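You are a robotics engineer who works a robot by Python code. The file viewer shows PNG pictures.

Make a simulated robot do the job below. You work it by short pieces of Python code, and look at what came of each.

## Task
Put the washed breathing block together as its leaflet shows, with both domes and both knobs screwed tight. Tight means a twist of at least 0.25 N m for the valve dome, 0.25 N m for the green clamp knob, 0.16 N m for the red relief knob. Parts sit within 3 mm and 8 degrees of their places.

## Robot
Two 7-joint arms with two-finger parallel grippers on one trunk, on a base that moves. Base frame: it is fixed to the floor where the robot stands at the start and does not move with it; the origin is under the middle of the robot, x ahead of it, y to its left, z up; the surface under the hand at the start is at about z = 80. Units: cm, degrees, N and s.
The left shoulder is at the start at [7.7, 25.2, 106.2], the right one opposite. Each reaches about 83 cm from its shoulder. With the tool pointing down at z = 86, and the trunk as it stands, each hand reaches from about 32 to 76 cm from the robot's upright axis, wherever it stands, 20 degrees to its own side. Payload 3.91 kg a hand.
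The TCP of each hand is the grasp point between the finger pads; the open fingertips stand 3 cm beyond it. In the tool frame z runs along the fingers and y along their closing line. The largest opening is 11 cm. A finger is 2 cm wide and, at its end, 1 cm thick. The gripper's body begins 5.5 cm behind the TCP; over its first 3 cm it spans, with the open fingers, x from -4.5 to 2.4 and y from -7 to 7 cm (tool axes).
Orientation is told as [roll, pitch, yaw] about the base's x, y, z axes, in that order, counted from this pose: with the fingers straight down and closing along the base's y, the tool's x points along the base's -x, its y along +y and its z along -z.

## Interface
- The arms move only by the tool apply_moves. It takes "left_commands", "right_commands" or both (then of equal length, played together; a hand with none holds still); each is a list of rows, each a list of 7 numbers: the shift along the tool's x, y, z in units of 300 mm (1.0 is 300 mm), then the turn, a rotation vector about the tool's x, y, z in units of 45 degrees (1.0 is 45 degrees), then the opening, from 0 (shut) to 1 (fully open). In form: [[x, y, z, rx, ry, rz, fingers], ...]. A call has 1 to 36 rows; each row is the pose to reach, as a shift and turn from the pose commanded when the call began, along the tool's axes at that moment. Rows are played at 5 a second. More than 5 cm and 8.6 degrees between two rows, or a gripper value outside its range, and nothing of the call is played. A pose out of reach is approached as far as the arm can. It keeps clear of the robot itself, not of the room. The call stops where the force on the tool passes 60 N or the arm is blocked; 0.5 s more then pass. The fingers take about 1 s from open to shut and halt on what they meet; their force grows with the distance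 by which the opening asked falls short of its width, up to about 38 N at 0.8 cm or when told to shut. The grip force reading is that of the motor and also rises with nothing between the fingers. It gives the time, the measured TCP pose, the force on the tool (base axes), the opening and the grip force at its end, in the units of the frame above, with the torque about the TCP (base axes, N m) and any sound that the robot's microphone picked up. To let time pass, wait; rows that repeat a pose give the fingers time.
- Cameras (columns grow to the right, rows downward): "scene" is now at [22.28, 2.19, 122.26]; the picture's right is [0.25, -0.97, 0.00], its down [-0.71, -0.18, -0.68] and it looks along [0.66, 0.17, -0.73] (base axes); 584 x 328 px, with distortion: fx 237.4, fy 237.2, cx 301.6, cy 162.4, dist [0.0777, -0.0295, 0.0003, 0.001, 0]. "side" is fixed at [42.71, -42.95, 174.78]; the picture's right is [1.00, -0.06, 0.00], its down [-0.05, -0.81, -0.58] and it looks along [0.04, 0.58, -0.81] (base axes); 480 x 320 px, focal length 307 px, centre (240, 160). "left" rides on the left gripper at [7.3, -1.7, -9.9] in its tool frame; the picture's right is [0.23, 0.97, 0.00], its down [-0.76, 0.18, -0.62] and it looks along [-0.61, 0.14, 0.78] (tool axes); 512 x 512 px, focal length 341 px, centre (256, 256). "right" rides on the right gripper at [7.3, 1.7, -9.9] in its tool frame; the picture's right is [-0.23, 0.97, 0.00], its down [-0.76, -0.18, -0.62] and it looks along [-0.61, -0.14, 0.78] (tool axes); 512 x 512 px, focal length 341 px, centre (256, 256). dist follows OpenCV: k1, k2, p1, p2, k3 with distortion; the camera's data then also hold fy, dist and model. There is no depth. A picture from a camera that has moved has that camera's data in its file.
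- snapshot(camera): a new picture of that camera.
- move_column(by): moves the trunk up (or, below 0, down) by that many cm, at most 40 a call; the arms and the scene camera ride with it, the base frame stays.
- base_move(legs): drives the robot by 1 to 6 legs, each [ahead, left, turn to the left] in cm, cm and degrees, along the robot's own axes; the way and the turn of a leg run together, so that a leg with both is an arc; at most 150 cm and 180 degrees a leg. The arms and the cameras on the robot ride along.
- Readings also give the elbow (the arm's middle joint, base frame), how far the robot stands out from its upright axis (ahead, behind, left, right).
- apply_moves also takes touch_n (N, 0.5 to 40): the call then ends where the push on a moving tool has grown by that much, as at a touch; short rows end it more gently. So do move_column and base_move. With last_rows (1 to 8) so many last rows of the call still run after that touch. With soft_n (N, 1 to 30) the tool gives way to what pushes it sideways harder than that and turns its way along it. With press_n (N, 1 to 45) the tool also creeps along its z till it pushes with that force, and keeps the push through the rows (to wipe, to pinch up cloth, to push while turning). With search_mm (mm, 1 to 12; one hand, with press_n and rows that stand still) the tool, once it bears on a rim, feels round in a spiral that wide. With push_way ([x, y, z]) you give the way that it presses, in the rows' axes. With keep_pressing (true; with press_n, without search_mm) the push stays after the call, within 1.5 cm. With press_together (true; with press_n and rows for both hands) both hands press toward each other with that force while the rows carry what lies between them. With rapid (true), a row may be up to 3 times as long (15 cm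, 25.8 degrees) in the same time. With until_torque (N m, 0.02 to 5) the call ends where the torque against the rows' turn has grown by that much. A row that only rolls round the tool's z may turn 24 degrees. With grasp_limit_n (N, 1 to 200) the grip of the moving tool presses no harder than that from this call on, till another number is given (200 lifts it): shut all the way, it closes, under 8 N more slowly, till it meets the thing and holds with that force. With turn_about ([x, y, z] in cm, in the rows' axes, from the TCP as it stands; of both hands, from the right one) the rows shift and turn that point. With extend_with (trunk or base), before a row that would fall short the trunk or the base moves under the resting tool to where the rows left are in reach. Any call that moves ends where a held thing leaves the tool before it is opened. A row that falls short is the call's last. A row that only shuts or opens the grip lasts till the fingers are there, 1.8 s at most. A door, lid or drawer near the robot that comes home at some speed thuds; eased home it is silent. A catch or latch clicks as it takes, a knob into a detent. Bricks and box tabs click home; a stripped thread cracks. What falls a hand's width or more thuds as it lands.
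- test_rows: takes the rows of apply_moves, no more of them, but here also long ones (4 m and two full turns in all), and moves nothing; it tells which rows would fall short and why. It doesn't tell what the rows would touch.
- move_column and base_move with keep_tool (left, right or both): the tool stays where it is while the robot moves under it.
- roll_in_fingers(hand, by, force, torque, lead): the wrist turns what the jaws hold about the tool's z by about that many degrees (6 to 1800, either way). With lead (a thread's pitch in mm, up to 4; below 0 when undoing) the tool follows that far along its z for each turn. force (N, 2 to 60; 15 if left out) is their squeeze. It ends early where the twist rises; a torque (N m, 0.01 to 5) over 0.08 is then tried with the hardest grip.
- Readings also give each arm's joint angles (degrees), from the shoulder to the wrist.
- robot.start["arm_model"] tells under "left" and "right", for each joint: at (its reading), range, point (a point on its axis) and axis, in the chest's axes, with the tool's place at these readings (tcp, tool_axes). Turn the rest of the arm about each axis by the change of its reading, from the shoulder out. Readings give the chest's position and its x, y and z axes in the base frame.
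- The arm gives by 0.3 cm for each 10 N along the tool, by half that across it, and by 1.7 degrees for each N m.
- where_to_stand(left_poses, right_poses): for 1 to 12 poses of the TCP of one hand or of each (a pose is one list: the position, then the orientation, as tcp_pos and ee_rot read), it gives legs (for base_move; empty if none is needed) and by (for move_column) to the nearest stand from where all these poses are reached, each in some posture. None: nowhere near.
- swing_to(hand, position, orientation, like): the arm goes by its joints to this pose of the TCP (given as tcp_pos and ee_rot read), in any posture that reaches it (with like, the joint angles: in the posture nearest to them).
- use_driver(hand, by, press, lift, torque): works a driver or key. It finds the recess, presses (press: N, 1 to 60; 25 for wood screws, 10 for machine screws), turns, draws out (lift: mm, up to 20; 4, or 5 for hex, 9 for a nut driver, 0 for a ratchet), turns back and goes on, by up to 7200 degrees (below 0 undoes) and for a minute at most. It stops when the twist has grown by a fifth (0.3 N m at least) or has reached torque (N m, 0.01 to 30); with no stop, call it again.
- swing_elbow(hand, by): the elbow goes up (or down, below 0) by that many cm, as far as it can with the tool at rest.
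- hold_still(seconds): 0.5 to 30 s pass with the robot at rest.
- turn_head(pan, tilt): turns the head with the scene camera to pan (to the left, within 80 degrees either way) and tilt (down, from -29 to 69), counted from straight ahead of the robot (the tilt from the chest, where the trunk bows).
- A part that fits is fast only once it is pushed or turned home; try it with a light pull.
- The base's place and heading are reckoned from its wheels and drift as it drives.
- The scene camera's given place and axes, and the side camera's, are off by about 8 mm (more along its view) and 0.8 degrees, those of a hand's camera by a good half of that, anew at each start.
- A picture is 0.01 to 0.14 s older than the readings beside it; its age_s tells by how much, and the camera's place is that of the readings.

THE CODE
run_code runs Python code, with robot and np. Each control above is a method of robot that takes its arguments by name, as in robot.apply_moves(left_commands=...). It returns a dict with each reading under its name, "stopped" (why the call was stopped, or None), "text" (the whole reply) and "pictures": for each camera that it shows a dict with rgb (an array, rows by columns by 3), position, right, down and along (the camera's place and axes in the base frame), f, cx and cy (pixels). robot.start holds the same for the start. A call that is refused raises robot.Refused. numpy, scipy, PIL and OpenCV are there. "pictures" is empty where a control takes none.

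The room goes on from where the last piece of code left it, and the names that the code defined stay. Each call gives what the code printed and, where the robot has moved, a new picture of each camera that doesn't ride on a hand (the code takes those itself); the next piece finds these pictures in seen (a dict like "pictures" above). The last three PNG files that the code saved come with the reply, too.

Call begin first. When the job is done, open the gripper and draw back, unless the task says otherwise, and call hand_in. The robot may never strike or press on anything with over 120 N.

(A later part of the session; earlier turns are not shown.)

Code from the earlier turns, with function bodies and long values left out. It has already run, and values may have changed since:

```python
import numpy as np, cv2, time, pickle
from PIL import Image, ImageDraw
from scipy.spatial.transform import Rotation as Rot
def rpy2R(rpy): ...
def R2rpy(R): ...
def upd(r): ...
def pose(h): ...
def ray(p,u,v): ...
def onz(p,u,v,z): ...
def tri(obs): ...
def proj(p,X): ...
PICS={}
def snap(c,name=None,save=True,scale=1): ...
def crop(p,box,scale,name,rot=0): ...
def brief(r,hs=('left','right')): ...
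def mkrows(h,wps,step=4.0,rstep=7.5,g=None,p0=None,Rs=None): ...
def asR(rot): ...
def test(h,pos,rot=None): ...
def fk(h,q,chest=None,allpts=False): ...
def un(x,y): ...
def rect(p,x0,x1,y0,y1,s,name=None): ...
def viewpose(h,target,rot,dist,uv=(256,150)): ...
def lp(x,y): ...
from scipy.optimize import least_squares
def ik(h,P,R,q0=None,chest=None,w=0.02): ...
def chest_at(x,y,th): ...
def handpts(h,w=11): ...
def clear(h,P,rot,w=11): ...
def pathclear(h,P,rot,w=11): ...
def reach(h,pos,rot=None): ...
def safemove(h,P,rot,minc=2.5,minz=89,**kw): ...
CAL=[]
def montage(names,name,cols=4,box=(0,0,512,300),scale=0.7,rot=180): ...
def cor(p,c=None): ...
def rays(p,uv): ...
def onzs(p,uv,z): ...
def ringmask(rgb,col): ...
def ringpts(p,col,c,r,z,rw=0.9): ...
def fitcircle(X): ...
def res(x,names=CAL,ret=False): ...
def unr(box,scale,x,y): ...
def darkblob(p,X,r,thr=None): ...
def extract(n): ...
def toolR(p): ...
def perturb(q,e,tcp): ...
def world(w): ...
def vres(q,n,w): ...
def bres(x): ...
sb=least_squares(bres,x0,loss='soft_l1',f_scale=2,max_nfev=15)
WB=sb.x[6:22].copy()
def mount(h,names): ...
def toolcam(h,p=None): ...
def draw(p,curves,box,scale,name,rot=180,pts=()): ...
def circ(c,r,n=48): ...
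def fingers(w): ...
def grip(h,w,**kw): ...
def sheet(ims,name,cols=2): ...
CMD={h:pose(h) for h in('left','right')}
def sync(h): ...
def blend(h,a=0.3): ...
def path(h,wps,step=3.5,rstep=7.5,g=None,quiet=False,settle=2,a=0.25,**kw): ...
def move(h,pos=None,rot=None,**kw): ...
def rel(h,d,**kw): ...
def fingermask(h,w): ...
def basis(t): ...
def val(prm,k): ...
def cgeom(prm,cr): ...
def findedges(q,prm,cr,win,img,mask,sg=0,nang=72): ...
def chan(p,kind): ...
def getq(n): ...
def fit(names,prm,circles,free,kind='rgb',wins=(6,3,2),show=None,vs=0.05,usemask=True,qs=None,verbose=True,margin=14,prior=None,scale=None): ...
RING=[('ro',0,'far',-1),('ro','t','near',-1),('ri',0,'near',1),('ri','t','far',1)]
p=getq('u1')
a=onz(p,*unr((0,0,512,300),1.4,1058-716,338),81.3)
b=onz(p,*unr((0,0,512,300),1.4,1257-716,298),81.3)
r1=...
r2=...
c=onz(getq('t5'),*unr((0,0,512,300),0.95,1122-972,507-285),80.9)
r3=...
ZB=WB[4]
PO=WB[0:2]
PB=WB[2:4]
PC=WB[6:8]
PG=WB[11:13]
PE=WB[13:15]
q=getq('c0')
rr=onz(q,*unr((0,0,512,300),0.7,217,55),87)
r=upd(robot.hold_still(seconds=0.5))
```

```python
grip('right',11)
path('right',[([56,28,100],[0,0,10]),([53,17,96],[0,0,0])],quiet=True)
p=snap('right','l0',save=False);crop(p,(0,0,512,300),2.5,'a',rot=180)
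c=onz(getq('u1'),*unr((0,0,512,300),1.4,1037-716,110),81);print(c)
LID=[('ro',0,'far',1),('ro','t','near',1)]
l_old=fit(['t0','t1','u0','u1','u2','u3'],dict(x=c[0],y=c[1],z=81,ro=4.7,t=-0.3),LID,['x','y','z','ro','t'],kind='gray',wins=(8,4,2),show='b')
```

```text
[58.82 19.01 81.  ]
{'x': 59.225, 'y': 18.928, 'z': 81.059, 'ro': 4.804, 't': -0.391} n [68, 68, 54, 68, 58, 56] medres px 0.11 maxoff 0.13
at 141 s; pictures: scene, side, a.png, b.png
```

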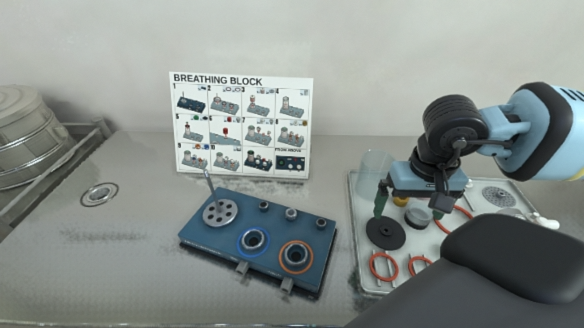

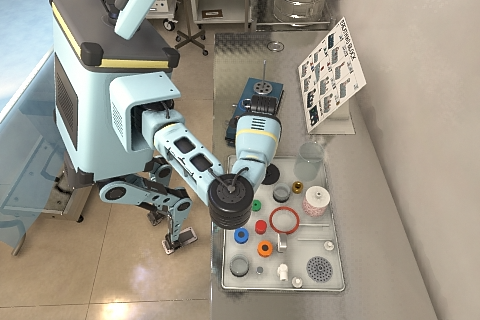

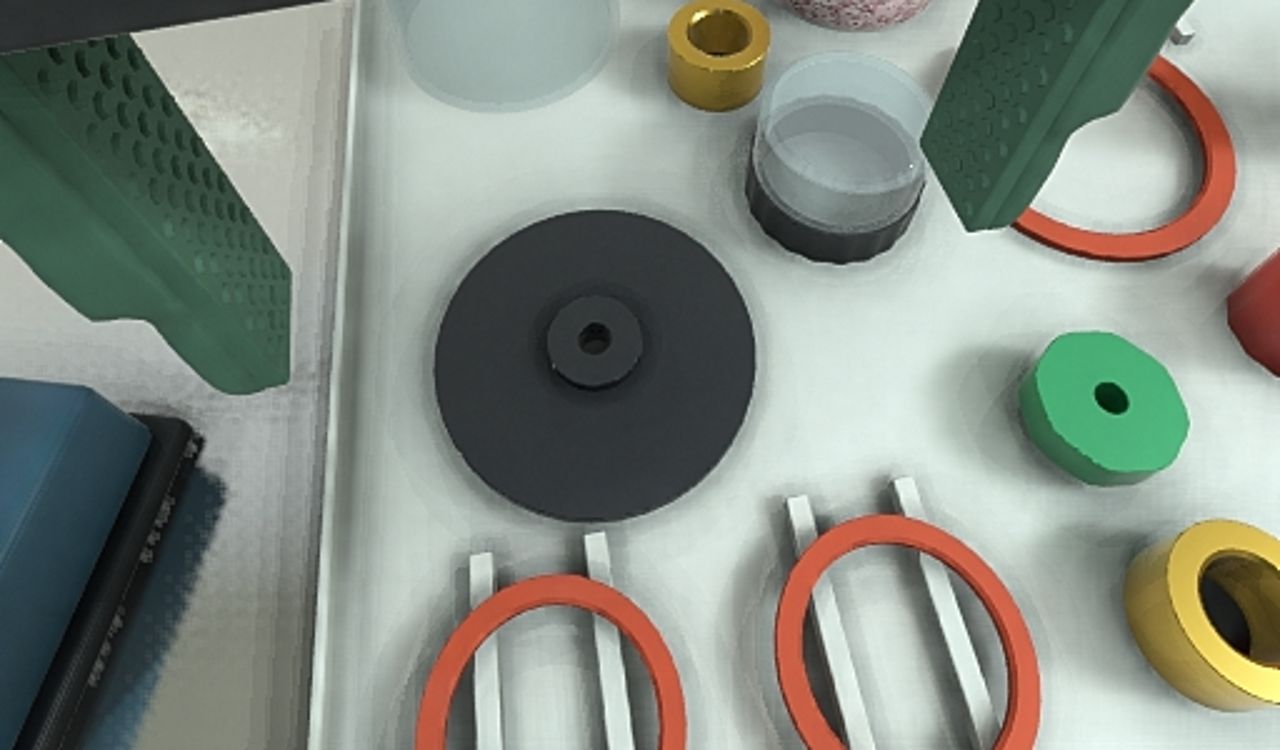

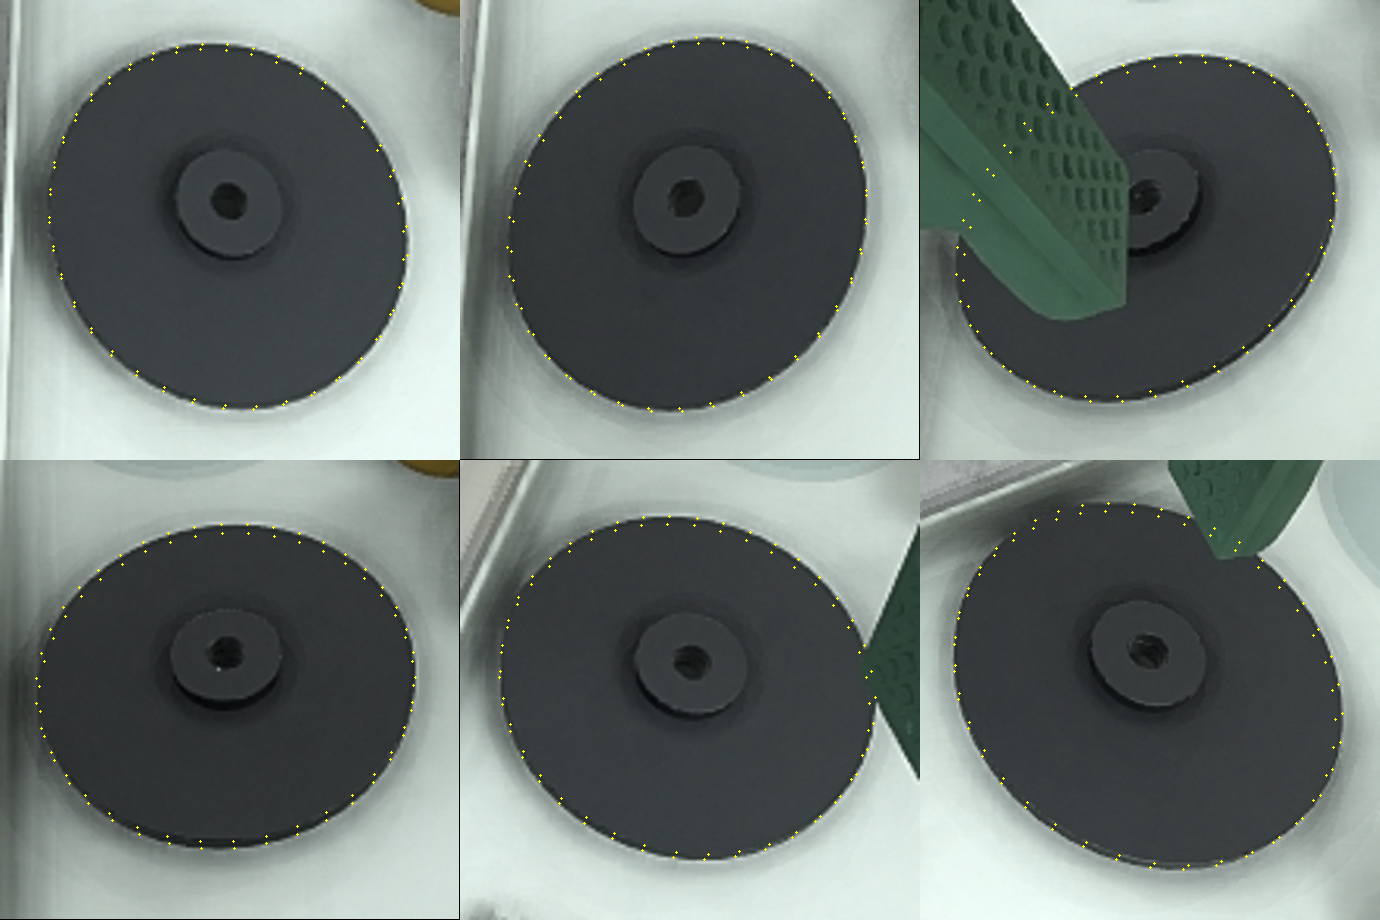

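```python
c=onz(getq('l0'),*unr((0,0,512,300),2.5,595,360),81);print(c)
l_new=fit(['l0'],dict(x=c[0],y=c[1],z=81.06,ro=4.8,t=-0.39),LID,['x','y','z'],kind='gray',wins=(8,4,2))
for r_ in(r1,r2): fit(['l0'],r_,RING,['x','y'],kind='red',wins=(6,3,2))
fit(['l0'],r3,RING,['x','y'],kind='red',wins=(6,3,2))
for xy in[(797,497),(904,479),(595,534),(481,554)]: print('rail end',onz(getq('l0'),*unr((0,0,512,300),2.5,*xy),81.35))
def ortho(n,x0,x1,y0,y1,z,s):
    q=getq(n);xs,ys=np.meshgrid(np.arange(x1,x0,-1/s),np.arange(y1,y0,-1/s),indexing='ij')
    uv=proj(q,np.stack([xs.ravel(),ys.ravel(),np.full(xs.size,z)],1)).reshape(*xs.shape,2).astype(np.float32)
    return Image.fromarray(cv2.remap(q['rgb'],uv[...,0],uv[...,1],cv2.INTER_CUBIC))
sheet([ortho('u1',42,72,-2,28,80.8,22),ortho('l0',42,72,-2,28,80.8,22)],'a')
```

```text
[56.18 17.49 81.  ]
{'x': 56.581, 'y': 17.39, 'z': 81.021, 'ro': 4.8, 't': -0.39} n [69] medres px 0.07 maxoff 0.0
{'x': 47.715, 'y': 20.204, 'z': 81.694, 'ro': 3.057, 'ri': 2.448, 't': -0.269} n [79] medres px 0.1 maxoff 0.0
{'x': 47.12, 'y': 11.801, 'z': 81.635, 'ro': 3.06, 'ri': 2.448, 't': -0.224} n [100] medres px 0.06 maxoff 0.0
{'x': 60.456, 'y': -1.332, 'z': 81.062, 'ro': 4.988, 'ri': 4.133, 't': -0.239, 'tx': -0.068, 'ty': 0.033} n [57] medres px 0.13 maxoff 0.0
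rail end [51.09 13.05 81.35]
rail end [50.85 10.1  81.35]
rail end [51.46 18.45 81.35]
rail end [51.68 21.38 81.35]
at 141 s; pictures: a.png
```

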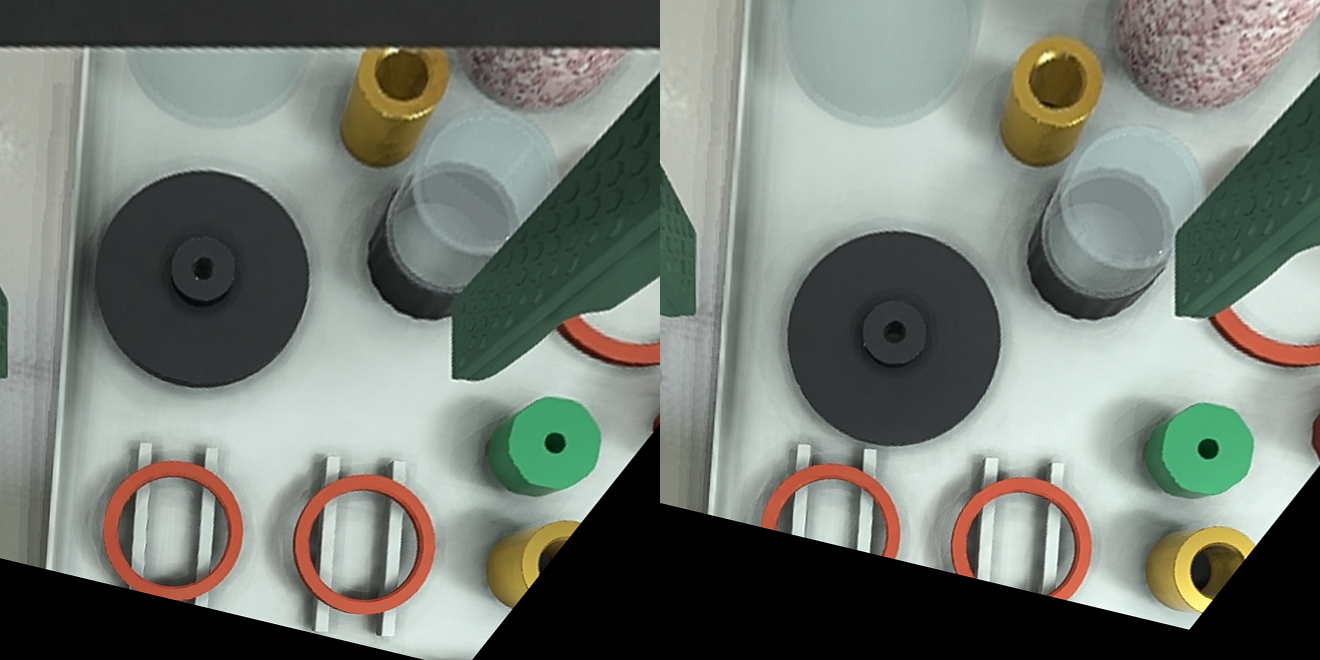

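```python
def camfrom(h,P,R,p=None):
    tc=toolcam(h);q=dict(tc)
    q['position']=P+R@tc['position']
    for k in('right','down','along'): q[k]=R@tc[k]
    if p is not None: q['rgb']=p['rgb']
    return q
def toolfrom(h,q):
    tc=toolcam(h);R=np.stack([q['right'],q['down'],q['along']],1)@np.stack([tc['right'],tc['down'],tc['along']],1).T
    return q['position']-R@tc['position'],R
def look(name,h='right',a=0.3):
    """snapshot; its 'best' pose is in the frame of the commanded pose"""
    p=snap(h,name,save=False);Pc,Rc=toolfrom(h,cor(p));Pm,Rm=pose(h)
    Rb=Rot.from_matrix(np.array([Rc,Rm])).mean().as_matrix()
    P,R=CMD[h];Pb=0.7*Pc+0.3*Pm
    if np.linalg.norm(Pb-P)>0.5: a=1;print('look: far from command',Pb-P)
    P=P+a*(Pb-P);CMD[h]=(P,R);p['P']=P;p['R']=Rb;p['best']=camfrom(h,P,Rb,p)
    return p
def show(n,name='a',box=(0,0,512,300),scale=2.5): crop(PICS[n],box,scale,name,rot=180)
move('right',[48.5,20.2,88.5],[0,0,-2],g=7.4/11)
look('g1')
r1=fit(['g1'],r1,RING,['x','y'],kind='red',wins=(8,3,2))
move('right',[r1['x'],r1['y'],86],[0,0,-2])
look('g1');r1=fit(['g1'],r1,RING,['x','y'],kind='red',wins=(4,2));fit(['g1'],r1,RING,['x','y','z'],kind='red',wins=(4,2))
show('g1')
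```

```text
t=142.6 stopped=None
 right: pos=[48.44, 20.3, 88.47] rot=[-0.3, -0.1, -1.9] F=[-1.2, 0.3, -0.3] T=[0.0, -0.02, -0.01] w=7.47 gf=0.1 q=[88.5, 82.5, -84.5, 141.3, -107.6, 80.6, -87.6]
 left_mean force: [-0.07, -0.62, 0.27]
 right_mean force: [0.12, 0.06, -0.39]
 right joints allow a turn about the tool's z of: [260.0, -80.0]
{'x': 47.708, 'y': 20.137, 'z': 81.694, 'ro': 3.057, 'ri': 2.448, 't': -0.269} n [139] medres px 0.16 maxoff 0.08
t=143.3 stopped=None
 right: pos=[47.7, 20.21, 86.14] rot=[-0.3, -0.1, -1.9] F=[-0.2, -0.1, -1.0] T=[0.0, 0.01, -0.02] w=7.47 gf=0.1 q=[84.9, 81.8, -86.7, 141.1, -112.7, 77.8, -86.1]
 left_mean force: [-0.39, -0.04, -0.04]
 right_mean force: [0.06, -0.17, -0.55]
 right joints allow a turn about the tool's z of: [260.0, -80.0]
{'x': 47.765, 'y': 20.233, 'z': 81.694, 'ro': 3.057, 'ri': 2.448, 't': -0.269} n [137] medres px 0.2 maxoff 0.11
{'x': 47.781, 'y': 20.229, 'z': 81.549, 'ro': 3.057, 'ri': 2.448, 't': -0.269} n [137] medres px 0.2 maxoff 0.0
at 143 s; pictures: scene, side, a.png
```

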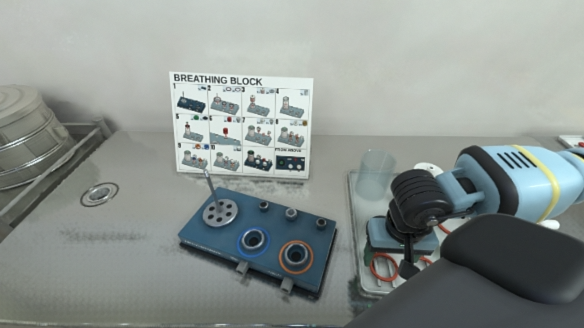

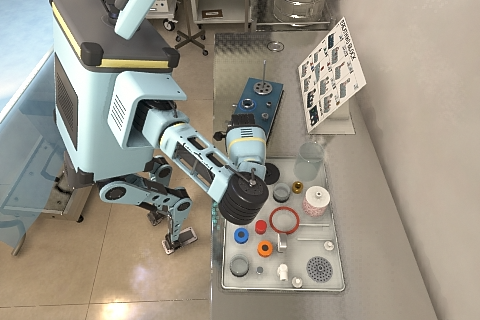

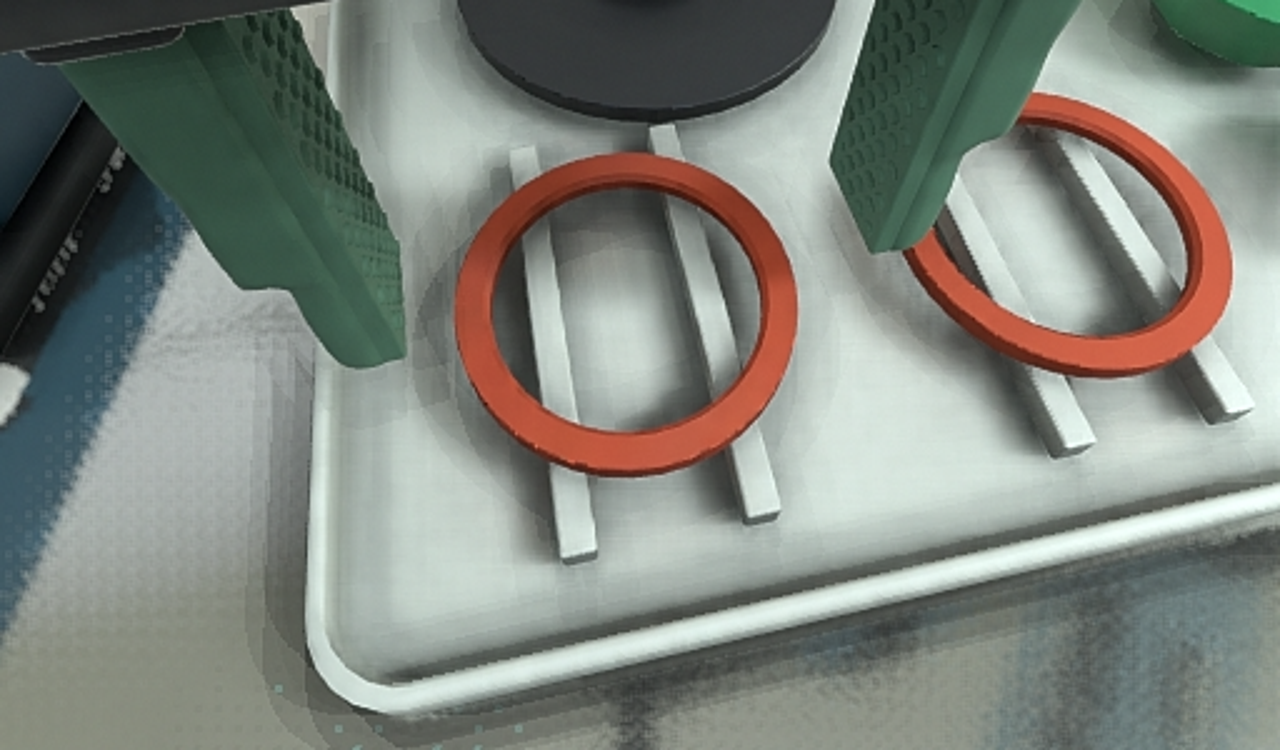

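```python
move('right',[47.78,20.23,84.15],step=0.4,touch_n=4)
r=grip('right',0,grasp_limit_n=12);brief(r,('right',))
path('right',[([47.78,20.23,86.5],None)],step=0.6,quiet=True)
path('right',[([50,22,89],None),([54,27,93],None)],step=2)
look('h1')
# in-hand fit in a flipped tool frame (x, -y, -z) so that +z is up
FL=np.diag([-1.,1.,-1.])
def inhand(n,prm,circles,free,**kw):
    p=PICS[n];q=camfrom(p['cam'],np.zeros(3),FL,p)
    return fit([n],prm,circles,free,qs=[q],vs=0.001,**kw)
ih=inhand('h1',dict(r1,x=0,y=0,z=-2.6,tx=0,ty=0),RING,['x','y','z','tx','ty'],kind='red',wins=(8,4,2),show='b')
show('h1')
```

```text
t=144.9 stopped=None
 right: pos=[47.77, 20.21, 84.13] rot=[-0.3, 0.0, -1.9] F=[-1.0, -0.1, -0.2] T=[0.04, -0.04, 0.0] w=7.47 gf=0.1 q=[82.6, 80.4, -88.0, 139.0, -115.7, 75.7, -85.9]
 left_mean force: [0.33, 0.1, 0.07]
 right_mean force: [0.01, 0.2, -0.15]
 right joints allow a turn about the tool's z of: [260.0, -80.0]
t=146.5 stopped=None
 right: pos=[47.78, 20.18, 84.13] rot=[0.1, 0.1, -2.0] F=[0.3, -0.6, -0.1] T=[0.0, 0.01, 0.0] w=6.11 gf=10.6 q=[82.4, 80.7, -87.9, 139.0, -115.8, 75.1, -86.1]
 left_mean force: [-0.06, -0.16, 0.08]
 right_mean force: [-0.04, 0.05, -0.07]
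 right joints allow a turn about the tool's z of: [260.0, -80.0]
t=149.5 stopped=None
 right: pos=[53.96, 26.98, 93.04] rot=[0.1, 0.1, -2.0] F=[-0.1, 0.3, 0.0] T=[0.0, -0.02, 0.0] w=6.11 gf=10.9 q=[102.2, 69.4, -84.0, 129.4, -96.7, 88.4, -87.8]
 left_mean force: [-0.05, 0.06, 0.16]
 right_mean force: [-0.17, 0.36, 0.14]
 right joints allow a turn about the tool's z of: [260.0, -80.0]
{'x': -0.139, 'y': -0.039, 'z': -2.584, 'ro': 3.057, 'ri': 2.448, 't': -0.269, 'tx': -0.013, 'ty': -0.005} n [123] medres px 0.18 maxoff 0.0
at 150 s; pictures: scene, side, b.png, a.png
```

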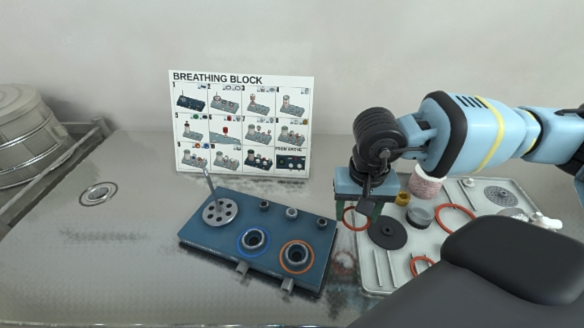

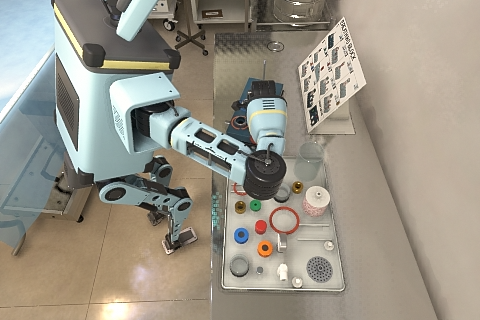

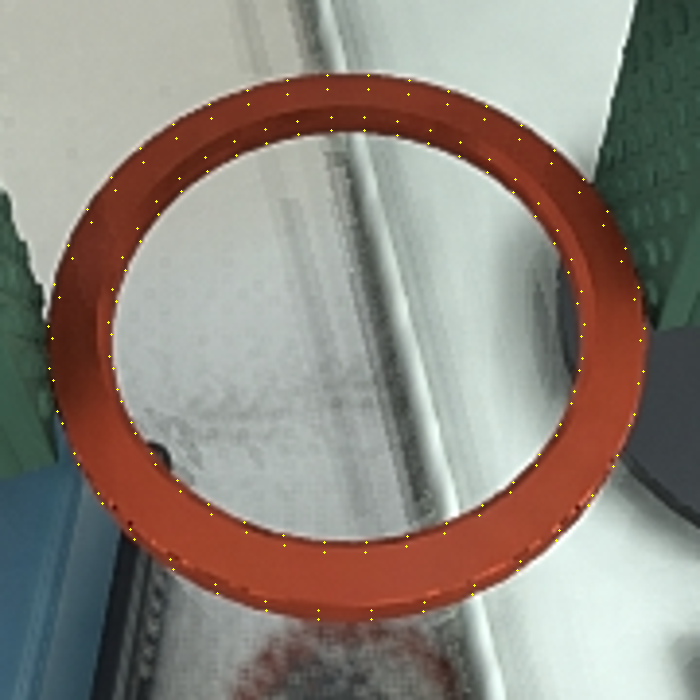

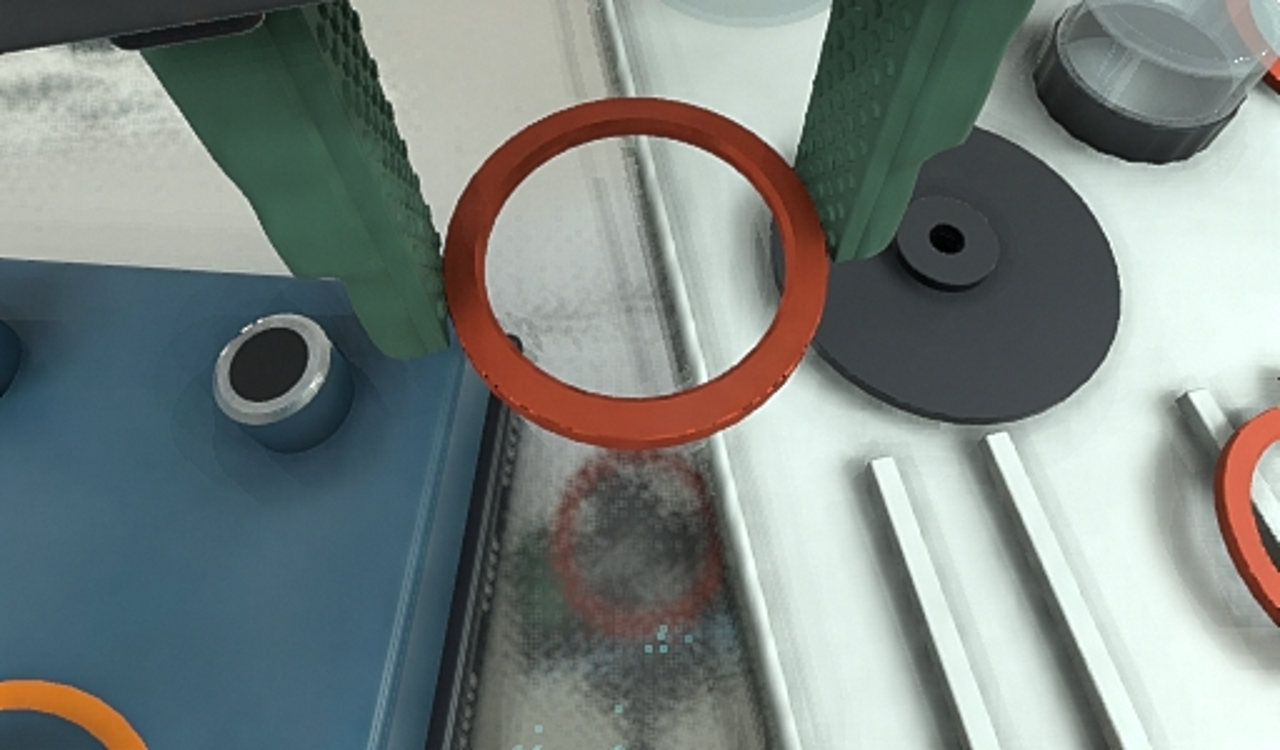

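```python
def locate(n,use='ob',dots=None,sp=0.3,verbose=True,setcmd=True):
    p=PICS[n];h=p['cam'];q0=p['best'];P0=p['P'];e=np.zeros(6);W=world(WB);mk=fingermask(h,p['w'])
    for it in range(2):
        q=perturb(q0,e,P0);q['rgb']=p['rgb'];R_={};D={}
        for j,col in enumerate('ob'):
            if col in use:
                uv=ringpts(q,col,WB[2*j:2*j+2],WB[5],WB[4],rw=0.9 if it==0 else 0.5)
                if len(uv): uv=uv[mk[np.round(uv[:,1]).astype(int),np.round(uv[:,0]).astype(int)]==0]
                if len(uv)>=8: R_[j]=uv
        for k,X in W.items():
            if dots is not None and k[0] not in dots: continue
            b=darkblob(q,X,0.77 if k in'ge' else 0.68)
            if b: D[k]=b[0]
        def f(e):
            q=perturb(q0,e,P0);out=[e[:3]/sp,e[3:]/[0.07,0.07,0.2]]
            for j,uv in R_.items():
                X=onzs(q,uv,WB[4]);d=np.linalg.norm(X-q['position'],axis=1);out.append((np.hypot(X[:,0]-WB[2*j],X[:,1]-WB[2*j+1])-WB[5])*341/d/0.5)
            for k,uv in D.items(): out.append((proj(q,W[k])[0]-uv)/0.2)
            return np.concatenate(out)
        s=least_squares(f,e,loss='soft_l1',f_scale=1.5);e=s.x
    if verbose: print('locate',n,'shift',np.round(e[:3],3),'rot',np.round(e[3:],2),{'ob'[j]:len(v) for j,v in R_.items()},list(D),'res',round(float(np.median(np.abs(s.fun[6:]))),2) if len(s.fun)>6 else None)
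    if len(s.fun)>6:
        p['best']=perturb(q0,e,P0);p['best']['rgb']=p['rgb'];p['P']=P0+e[:3];p['R']=Rot.from_rotvec(np.radians(e[3:])).as_matrix()@p['R']
        if setcmd: CMD[h]=(p['P'].copy(),CMD[h][1])
    return e
def partpos(n,ih,dz=0):
    p=PICS[n];e1,e2,nn=basis((ih.get('tx',0),ih.get('ty',0)))
    return p['P']+p['R']@FL@(np.array([ih['x'],ih['y'],ih['z']])+nn*dz)
def tcpfor(ih,target,rot,dz=0):
    e1,e2,nn=basis((ih.get('tx',0),ih.get('ty',0)))
    return np.array(target,float)-asR(rot)@FL@(np.array([ih['x'],ih['y'],ih['z']])+nn*dz)
rot=[0,0,20]
path('right',[([54,38,95],[0,0,10]),(tcpfor(ih,[*PB,90.5],rot),rot)])
look('p1');locate('p1');print(partpos('p1',ih)-[*PB,ZB])
move('right',tcpfor(ih,[*PB,86.9],rot),rot,step=1.5)
look('p2');locate('p2');ih=inhand('p2',ih,RING,['x','y','z','tx','ty'],kind='red',wins=(3,2));print(partpos('p2',ih)-[*PB,ZB])
show('p1','a');show('p2','b')
```

```text
t=151.7 stopped=None
 right: pos=[51.41, 49.52, 93.04] rot=[-0.1, 0.1, 20.0] F=[-0.1, -0.2, 0.4] T=[0.02, 0.03, -0.01] w=6.11 gf=10.8 q=[104.0, 28.1, -84.7, 102.9, -98.5, 92.4, -95.3]
 left_mean force: [-0.05, 0.25, 0.01]
 right_mean force: [-0.1, 0.27, 0.01]
 right joints allow a turn about the tool's z of: [270.0, -70.0]
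locate p1 shift [0.02 0.06 0.03] rot [ 0.02 -0.01 -0.01] {'o': 28, 'b': 48} ['g', 'h1'] res 0.1
[-0.05  0.09  5.66]
t=152.8 stopped=None
 right: pos=[51.58, 49.43, 89.48] rot=[0.1, 0.0, 19.9] F=[0.5, 0.5, -0.5] T=[0.02, -0.04, 0.02] w=6.11 gf=10.6 q=[100.8, 28.4, -86.7, 102.0, -102.0, 89.3, -96.2]
 left_mean force: [0.41, 0.2, 0.45]
 right_mean force: [0.03, 0.08, 0.0]
 right joints allow a turn about the tool's z of: [280.0, -70.0]
locate p2 shift [ 0.1  -0.13  0.03] rot [-0.   -0.   -0.01] {'o': 24, 'b': 25} [] res 0.09
{'x': -0.14, 'y': -0.033, 'z': -2.561, 'ro': 3.057, 'ri': 2.448, 't': -0.269, 'tx': -0.015, 'ty': -0.002} n [123] medres px 0.39 maxoff 0.0
[ 0.11 -0.14  2.15]
at 153 s; pictures: scene, side, a.png, b.png
```

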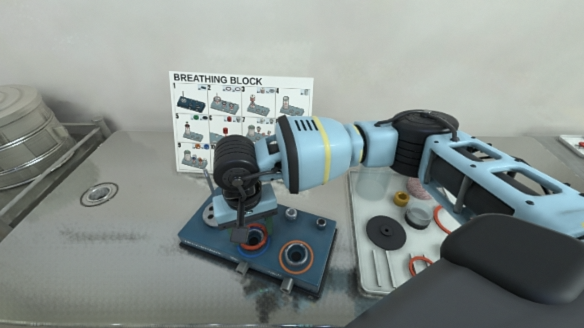

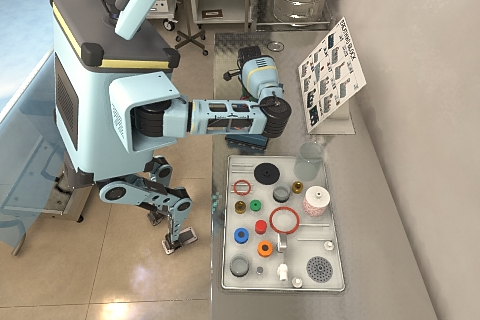

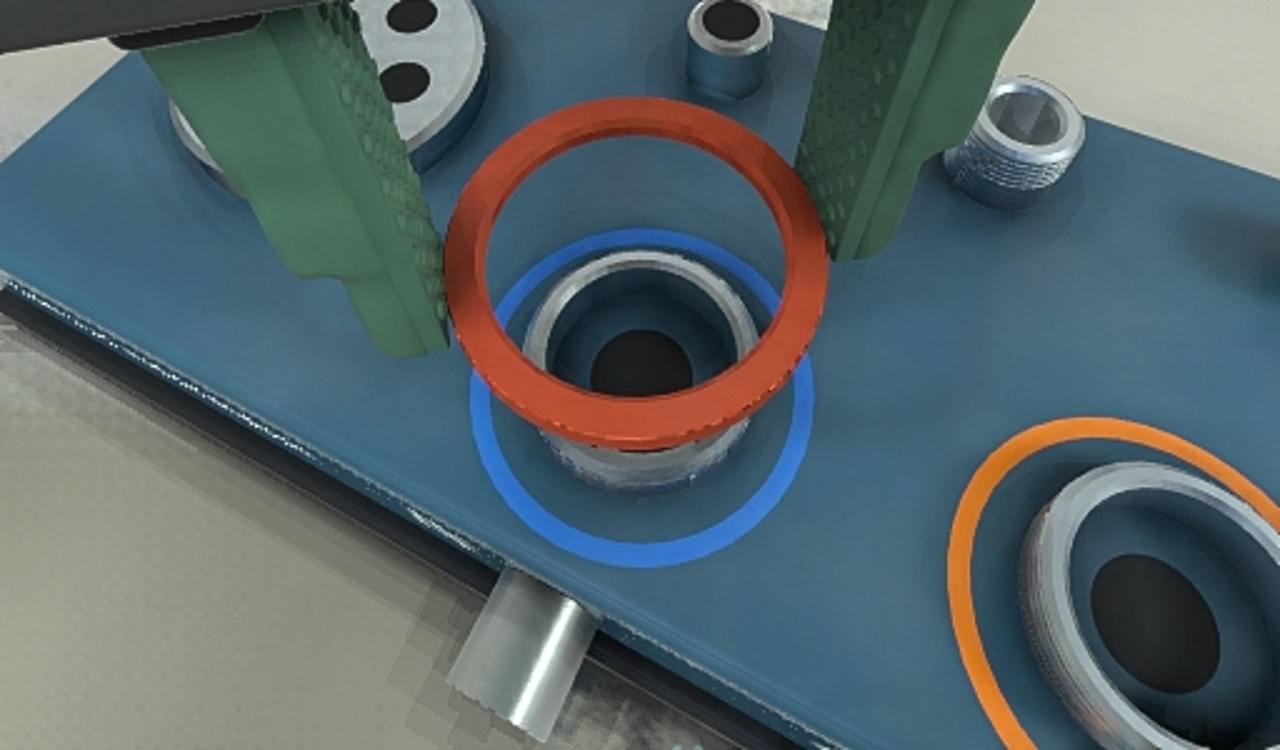

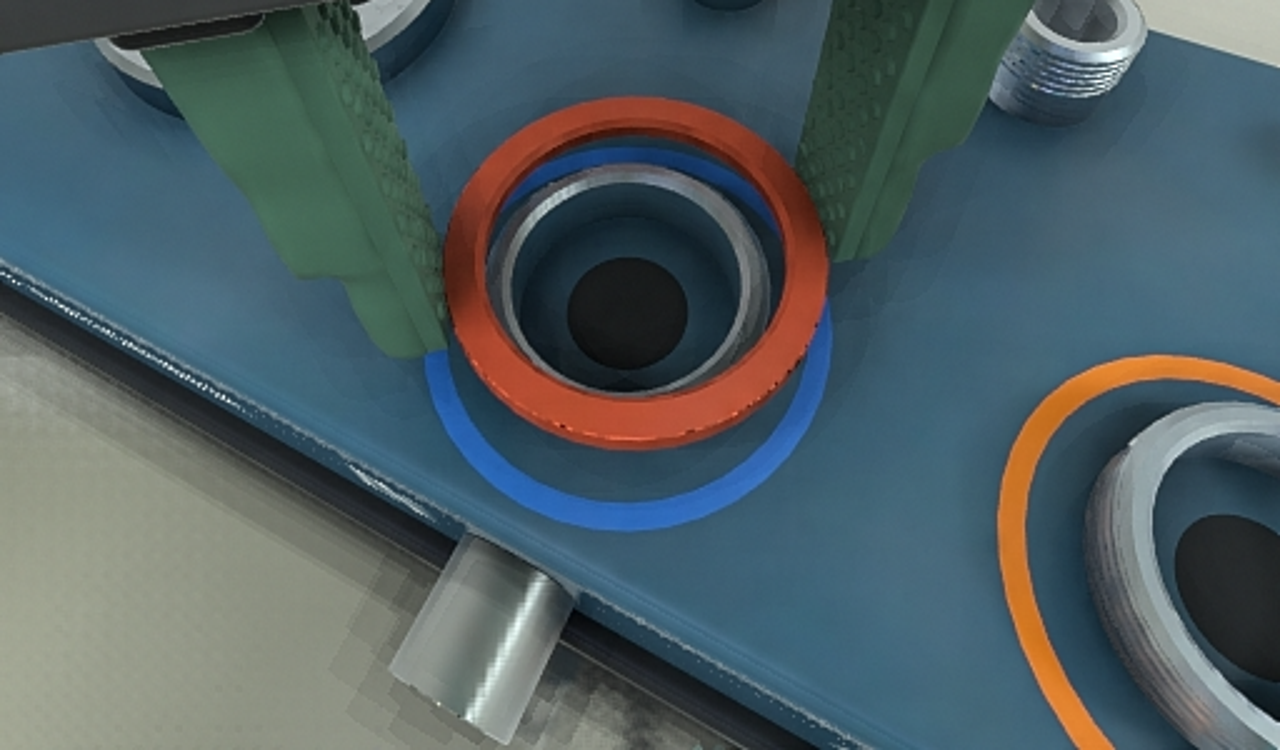

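```python
def align(ih,target,tol=0.04,n=5,name='p2',dz=0,gain=0.9,verbose=True,**kw):
    for i in range(n):
        look(name,a=0);locate(name,verbose=False,**kw);e=partpos(name,ih,dz)-np.array(target)
        if verbose: print('align',i,np.round(e,3),'rpy',np.round(R2rpy(PICS[name]['R']),2))
        if np.hypot(*e[:2])<tol and abs(e[2])<0.15: return True
        if i<n-1: rel('right',-e*gain,quiet=True,a=0,step=1)
    return False
align(ih,[*PB,86.7])
```

```text
align 0 [ 0.11 -0.14  0.28] rpy [ 0.12 -0.01 19.94]
align 1 [-0.01 -0.04  0.06] rpy [ 0.07 -0.01 19.95]
at 154 s; pictures: scene, side
```

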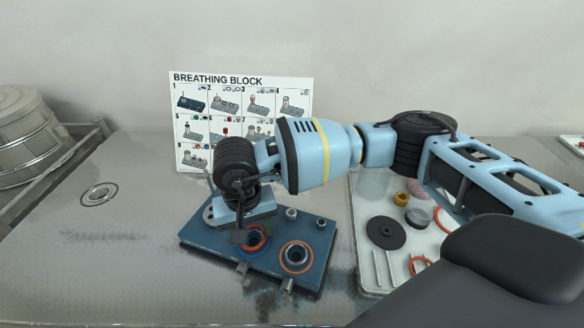

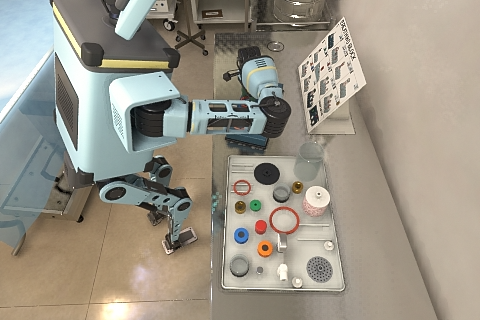

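```python
rel('right',[0,0,-1.45],step=0.15,touch_n=3,a=0)
look('p3',a=0);locate('p3');ih2=inhand('p3',ih,RING,['x','y','z','tx','ty'],kind='red',wins=(3,2));print(partpos('p3',ih2)-[*PB,ZB],PICS['p3']['P'])
show('p3')
```

```text
t=156.1 stopped=None
 right: pos=[51.51, 49.52, 87.78] rot=[0.1, 0.0, 19.8] F=[-0.3, 0.3, 1.1] T=[-0.02, -0.01, -0.03] w=6.11 gf=10.8 q=[99.4, 27.9, -87.7, 101.1, -103.7, 87.9, -96.4]
 left_mean force: [-0.38, 0.07, -0.06]
 right_mean force: [0.08, -0.14, 0.88]
 right joints allow a turn about the tool's z of: [280.0, -70.0]
locate p3 shift [0.02 0.02 0.01] rot [-0.01  0.    0.12] {'o': 21, 'b': 24} [] res 0.12
{'x': -0.174, 'y': -0.018, 'z': -2.519, 'ro': 3.057, 'ri': 2.448, 't': -0.269, 'tx': -0.02, 'ty': 0.004} n [81] medres px 0.23 maxoff 0.0
[-0.02 -0.01  0.54] [51.54 49.44 87.88]
at 156 s; pictures: scene, side, a.png
```

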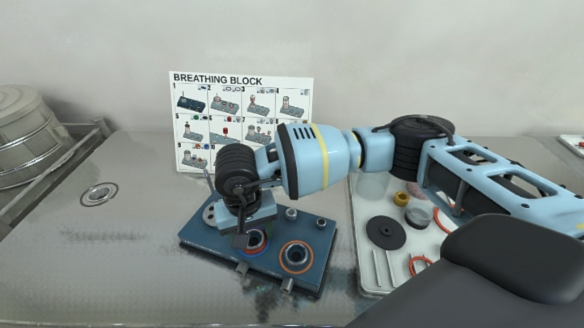

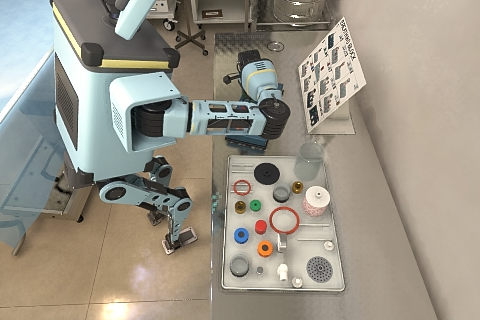

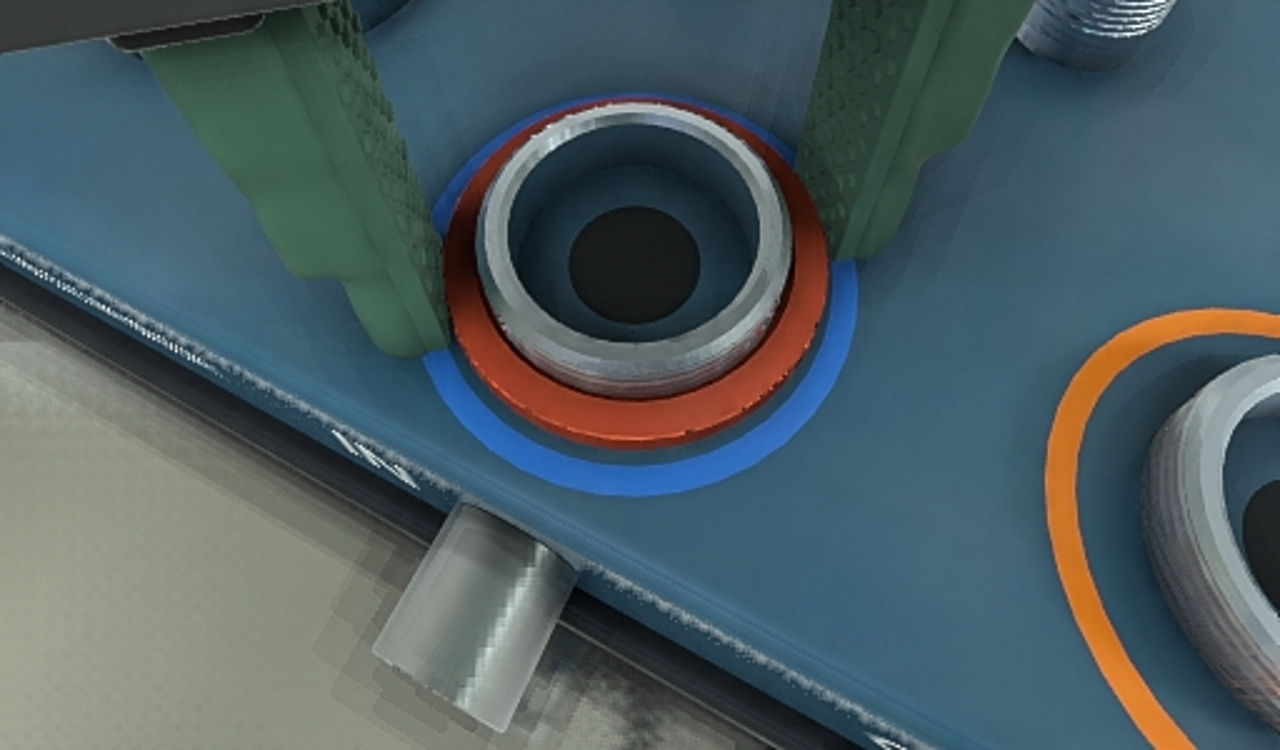

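```python
rel('right',[0,0,0.06],quiet=True,a=0,settle=0)
grip('right',7.3)
rel('right',[0,0,6],quiet=True,step=2)
look('k1');locate('k1')
RO=[('ro',0,'far',-1),('ro','t','near',-1)]
fit(['k1'],dict(r1,x=PB[0],y=PB[1],z=ZB+0.3,tx=0,ty=0),RO,['x','y','z','tx','ty'],kind='red',wins=(4,2),vs=0.001);print(PB,ZB)
show('k1','a')
path('right',[([55,36,96],[0,0,10]),([56,18,94],[0,0,-2]),([49.5,12,89],[0,0,-2]),([47.3,11.8,86],[0,0,-2])])
look('g2');r2=fit(['g2'],r2,RING,['x','y','z'],kind='red',wins=(8,4,2));show('g2','b')
```

```text
locate k1 shift [ 0.01 -0.07  0.03] rot [ 0.03 -0.03  0.06] {'o': 30, 'b': 38} ['g', 'h0', 'h1', 'h2'] res 0.14
{'x': 51.376, 'y': 49.363, 'z': 85.472, 'ro': 3.057, 'ri': 2.448, 't': -0.269, 'tx': 0.004, 'ty': 0.01} n [69] medres px 0.06 maxoff 0.0
[51.4  49.38] 84.82092892757152
t=161.9 stopped=None
 right: pos=[47.24, 11.91, 85.81] rot=[-0.2, -0.1, -1.8] F=[0.2, 1.4, -0.7] T=[0.01, 0.04, -0.01] w=7.32 gf=0.0 q=[83.8, 99.7, -91.1, 142.6, -112.9, 67.7, -100.4]
 left_mean force: [-0.27, -0.3, 0.35]
 right_mean force: [0.2, -0.36, 0.32]
 right joints allow a turn about the tool's z of: [270.0, -70.0]
{'x': 47.175, 'y': 11.774, 'z': 81.722, 'ro': 3.06, 'ri': 2.448, 't': -0.224} n [139] medres px 0.21 maxoff 0.0
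at 162 s; pictures: scene, side, a.png, b.png
```

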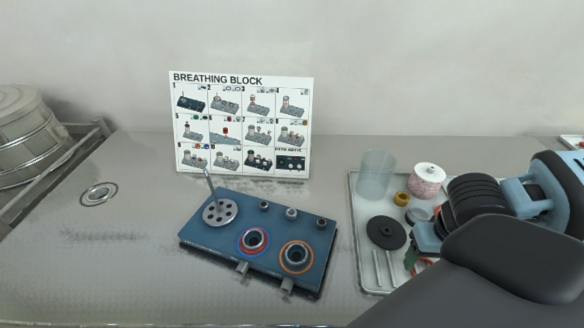

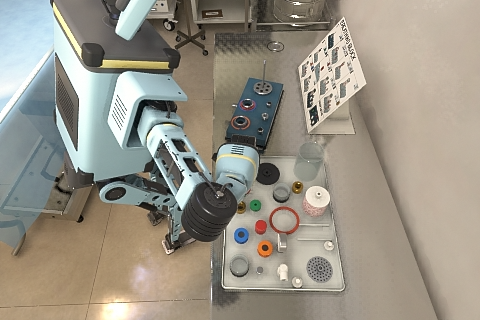

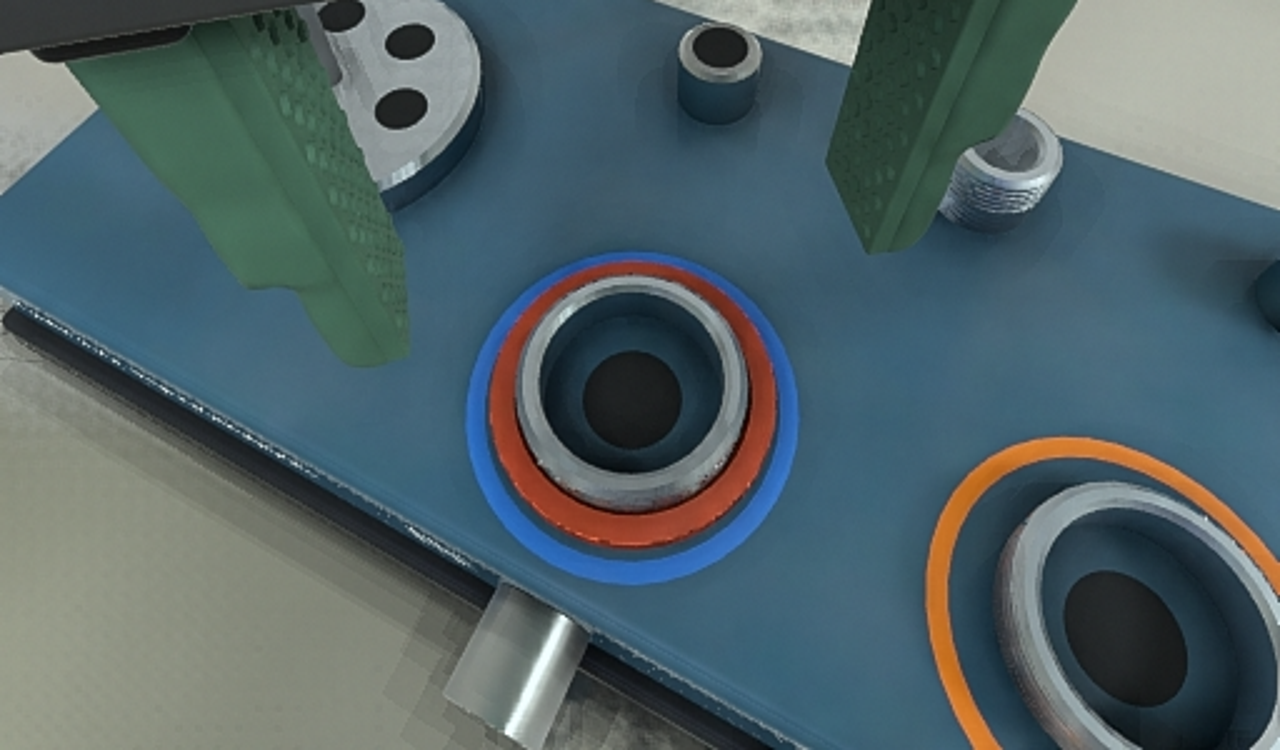

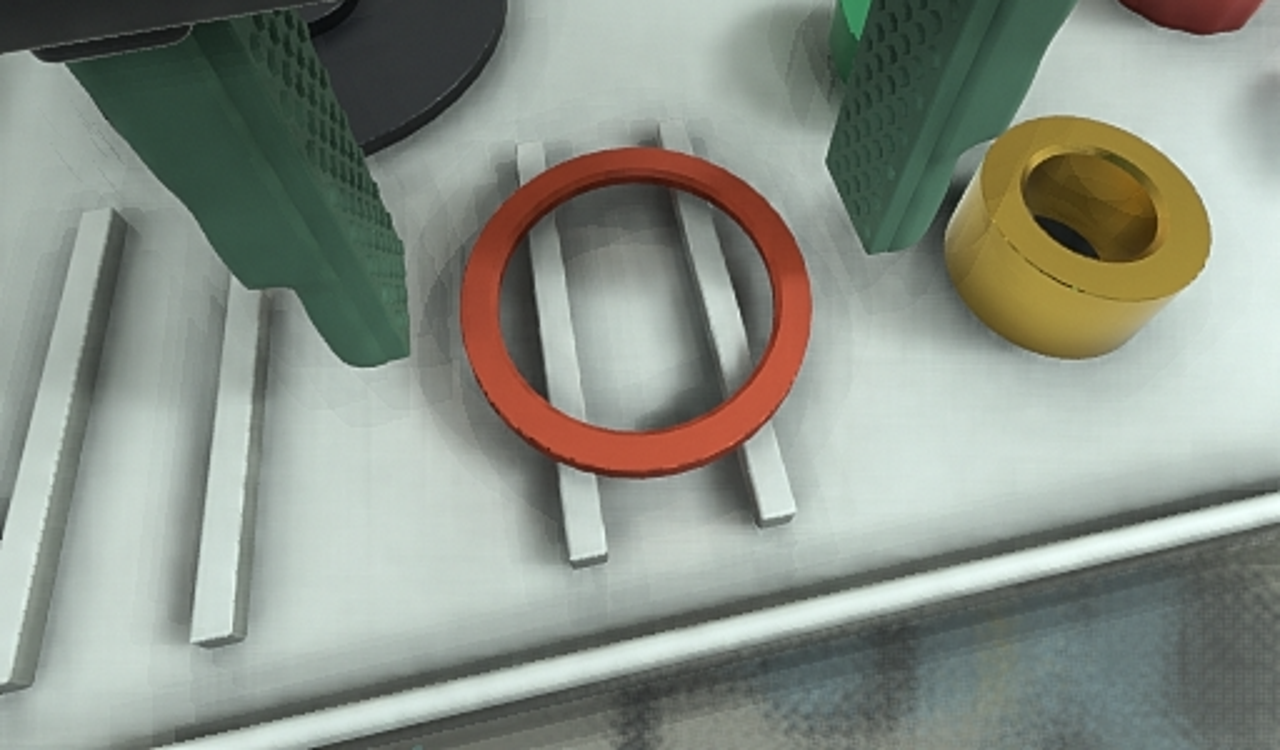

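```python
c=onz(getq('g2'),*unr((0,0,512,300),2.5,1092,203),83);print(c)
BR=[('ro',0,'far',-1),('ro','t','near',-1)]
b1=fit(['u0','g2','t7'],dict(x=c[0],y=c[1],z=83,ro=1.85,t=-2.4),BR,['x','y','z','ro','t'],kind='yel',wins=(10,5,3,2),show='a')
```

```text
[46.08  4.   83.  ]
{'x': 46.118, 'y': 3.921, 'z': 82.906, 'ro': 1.866, 't': -2.303} n [63, 57, 41] medres px 0.06 maxoff 0.07
at 162 s; pictures: a.png
```

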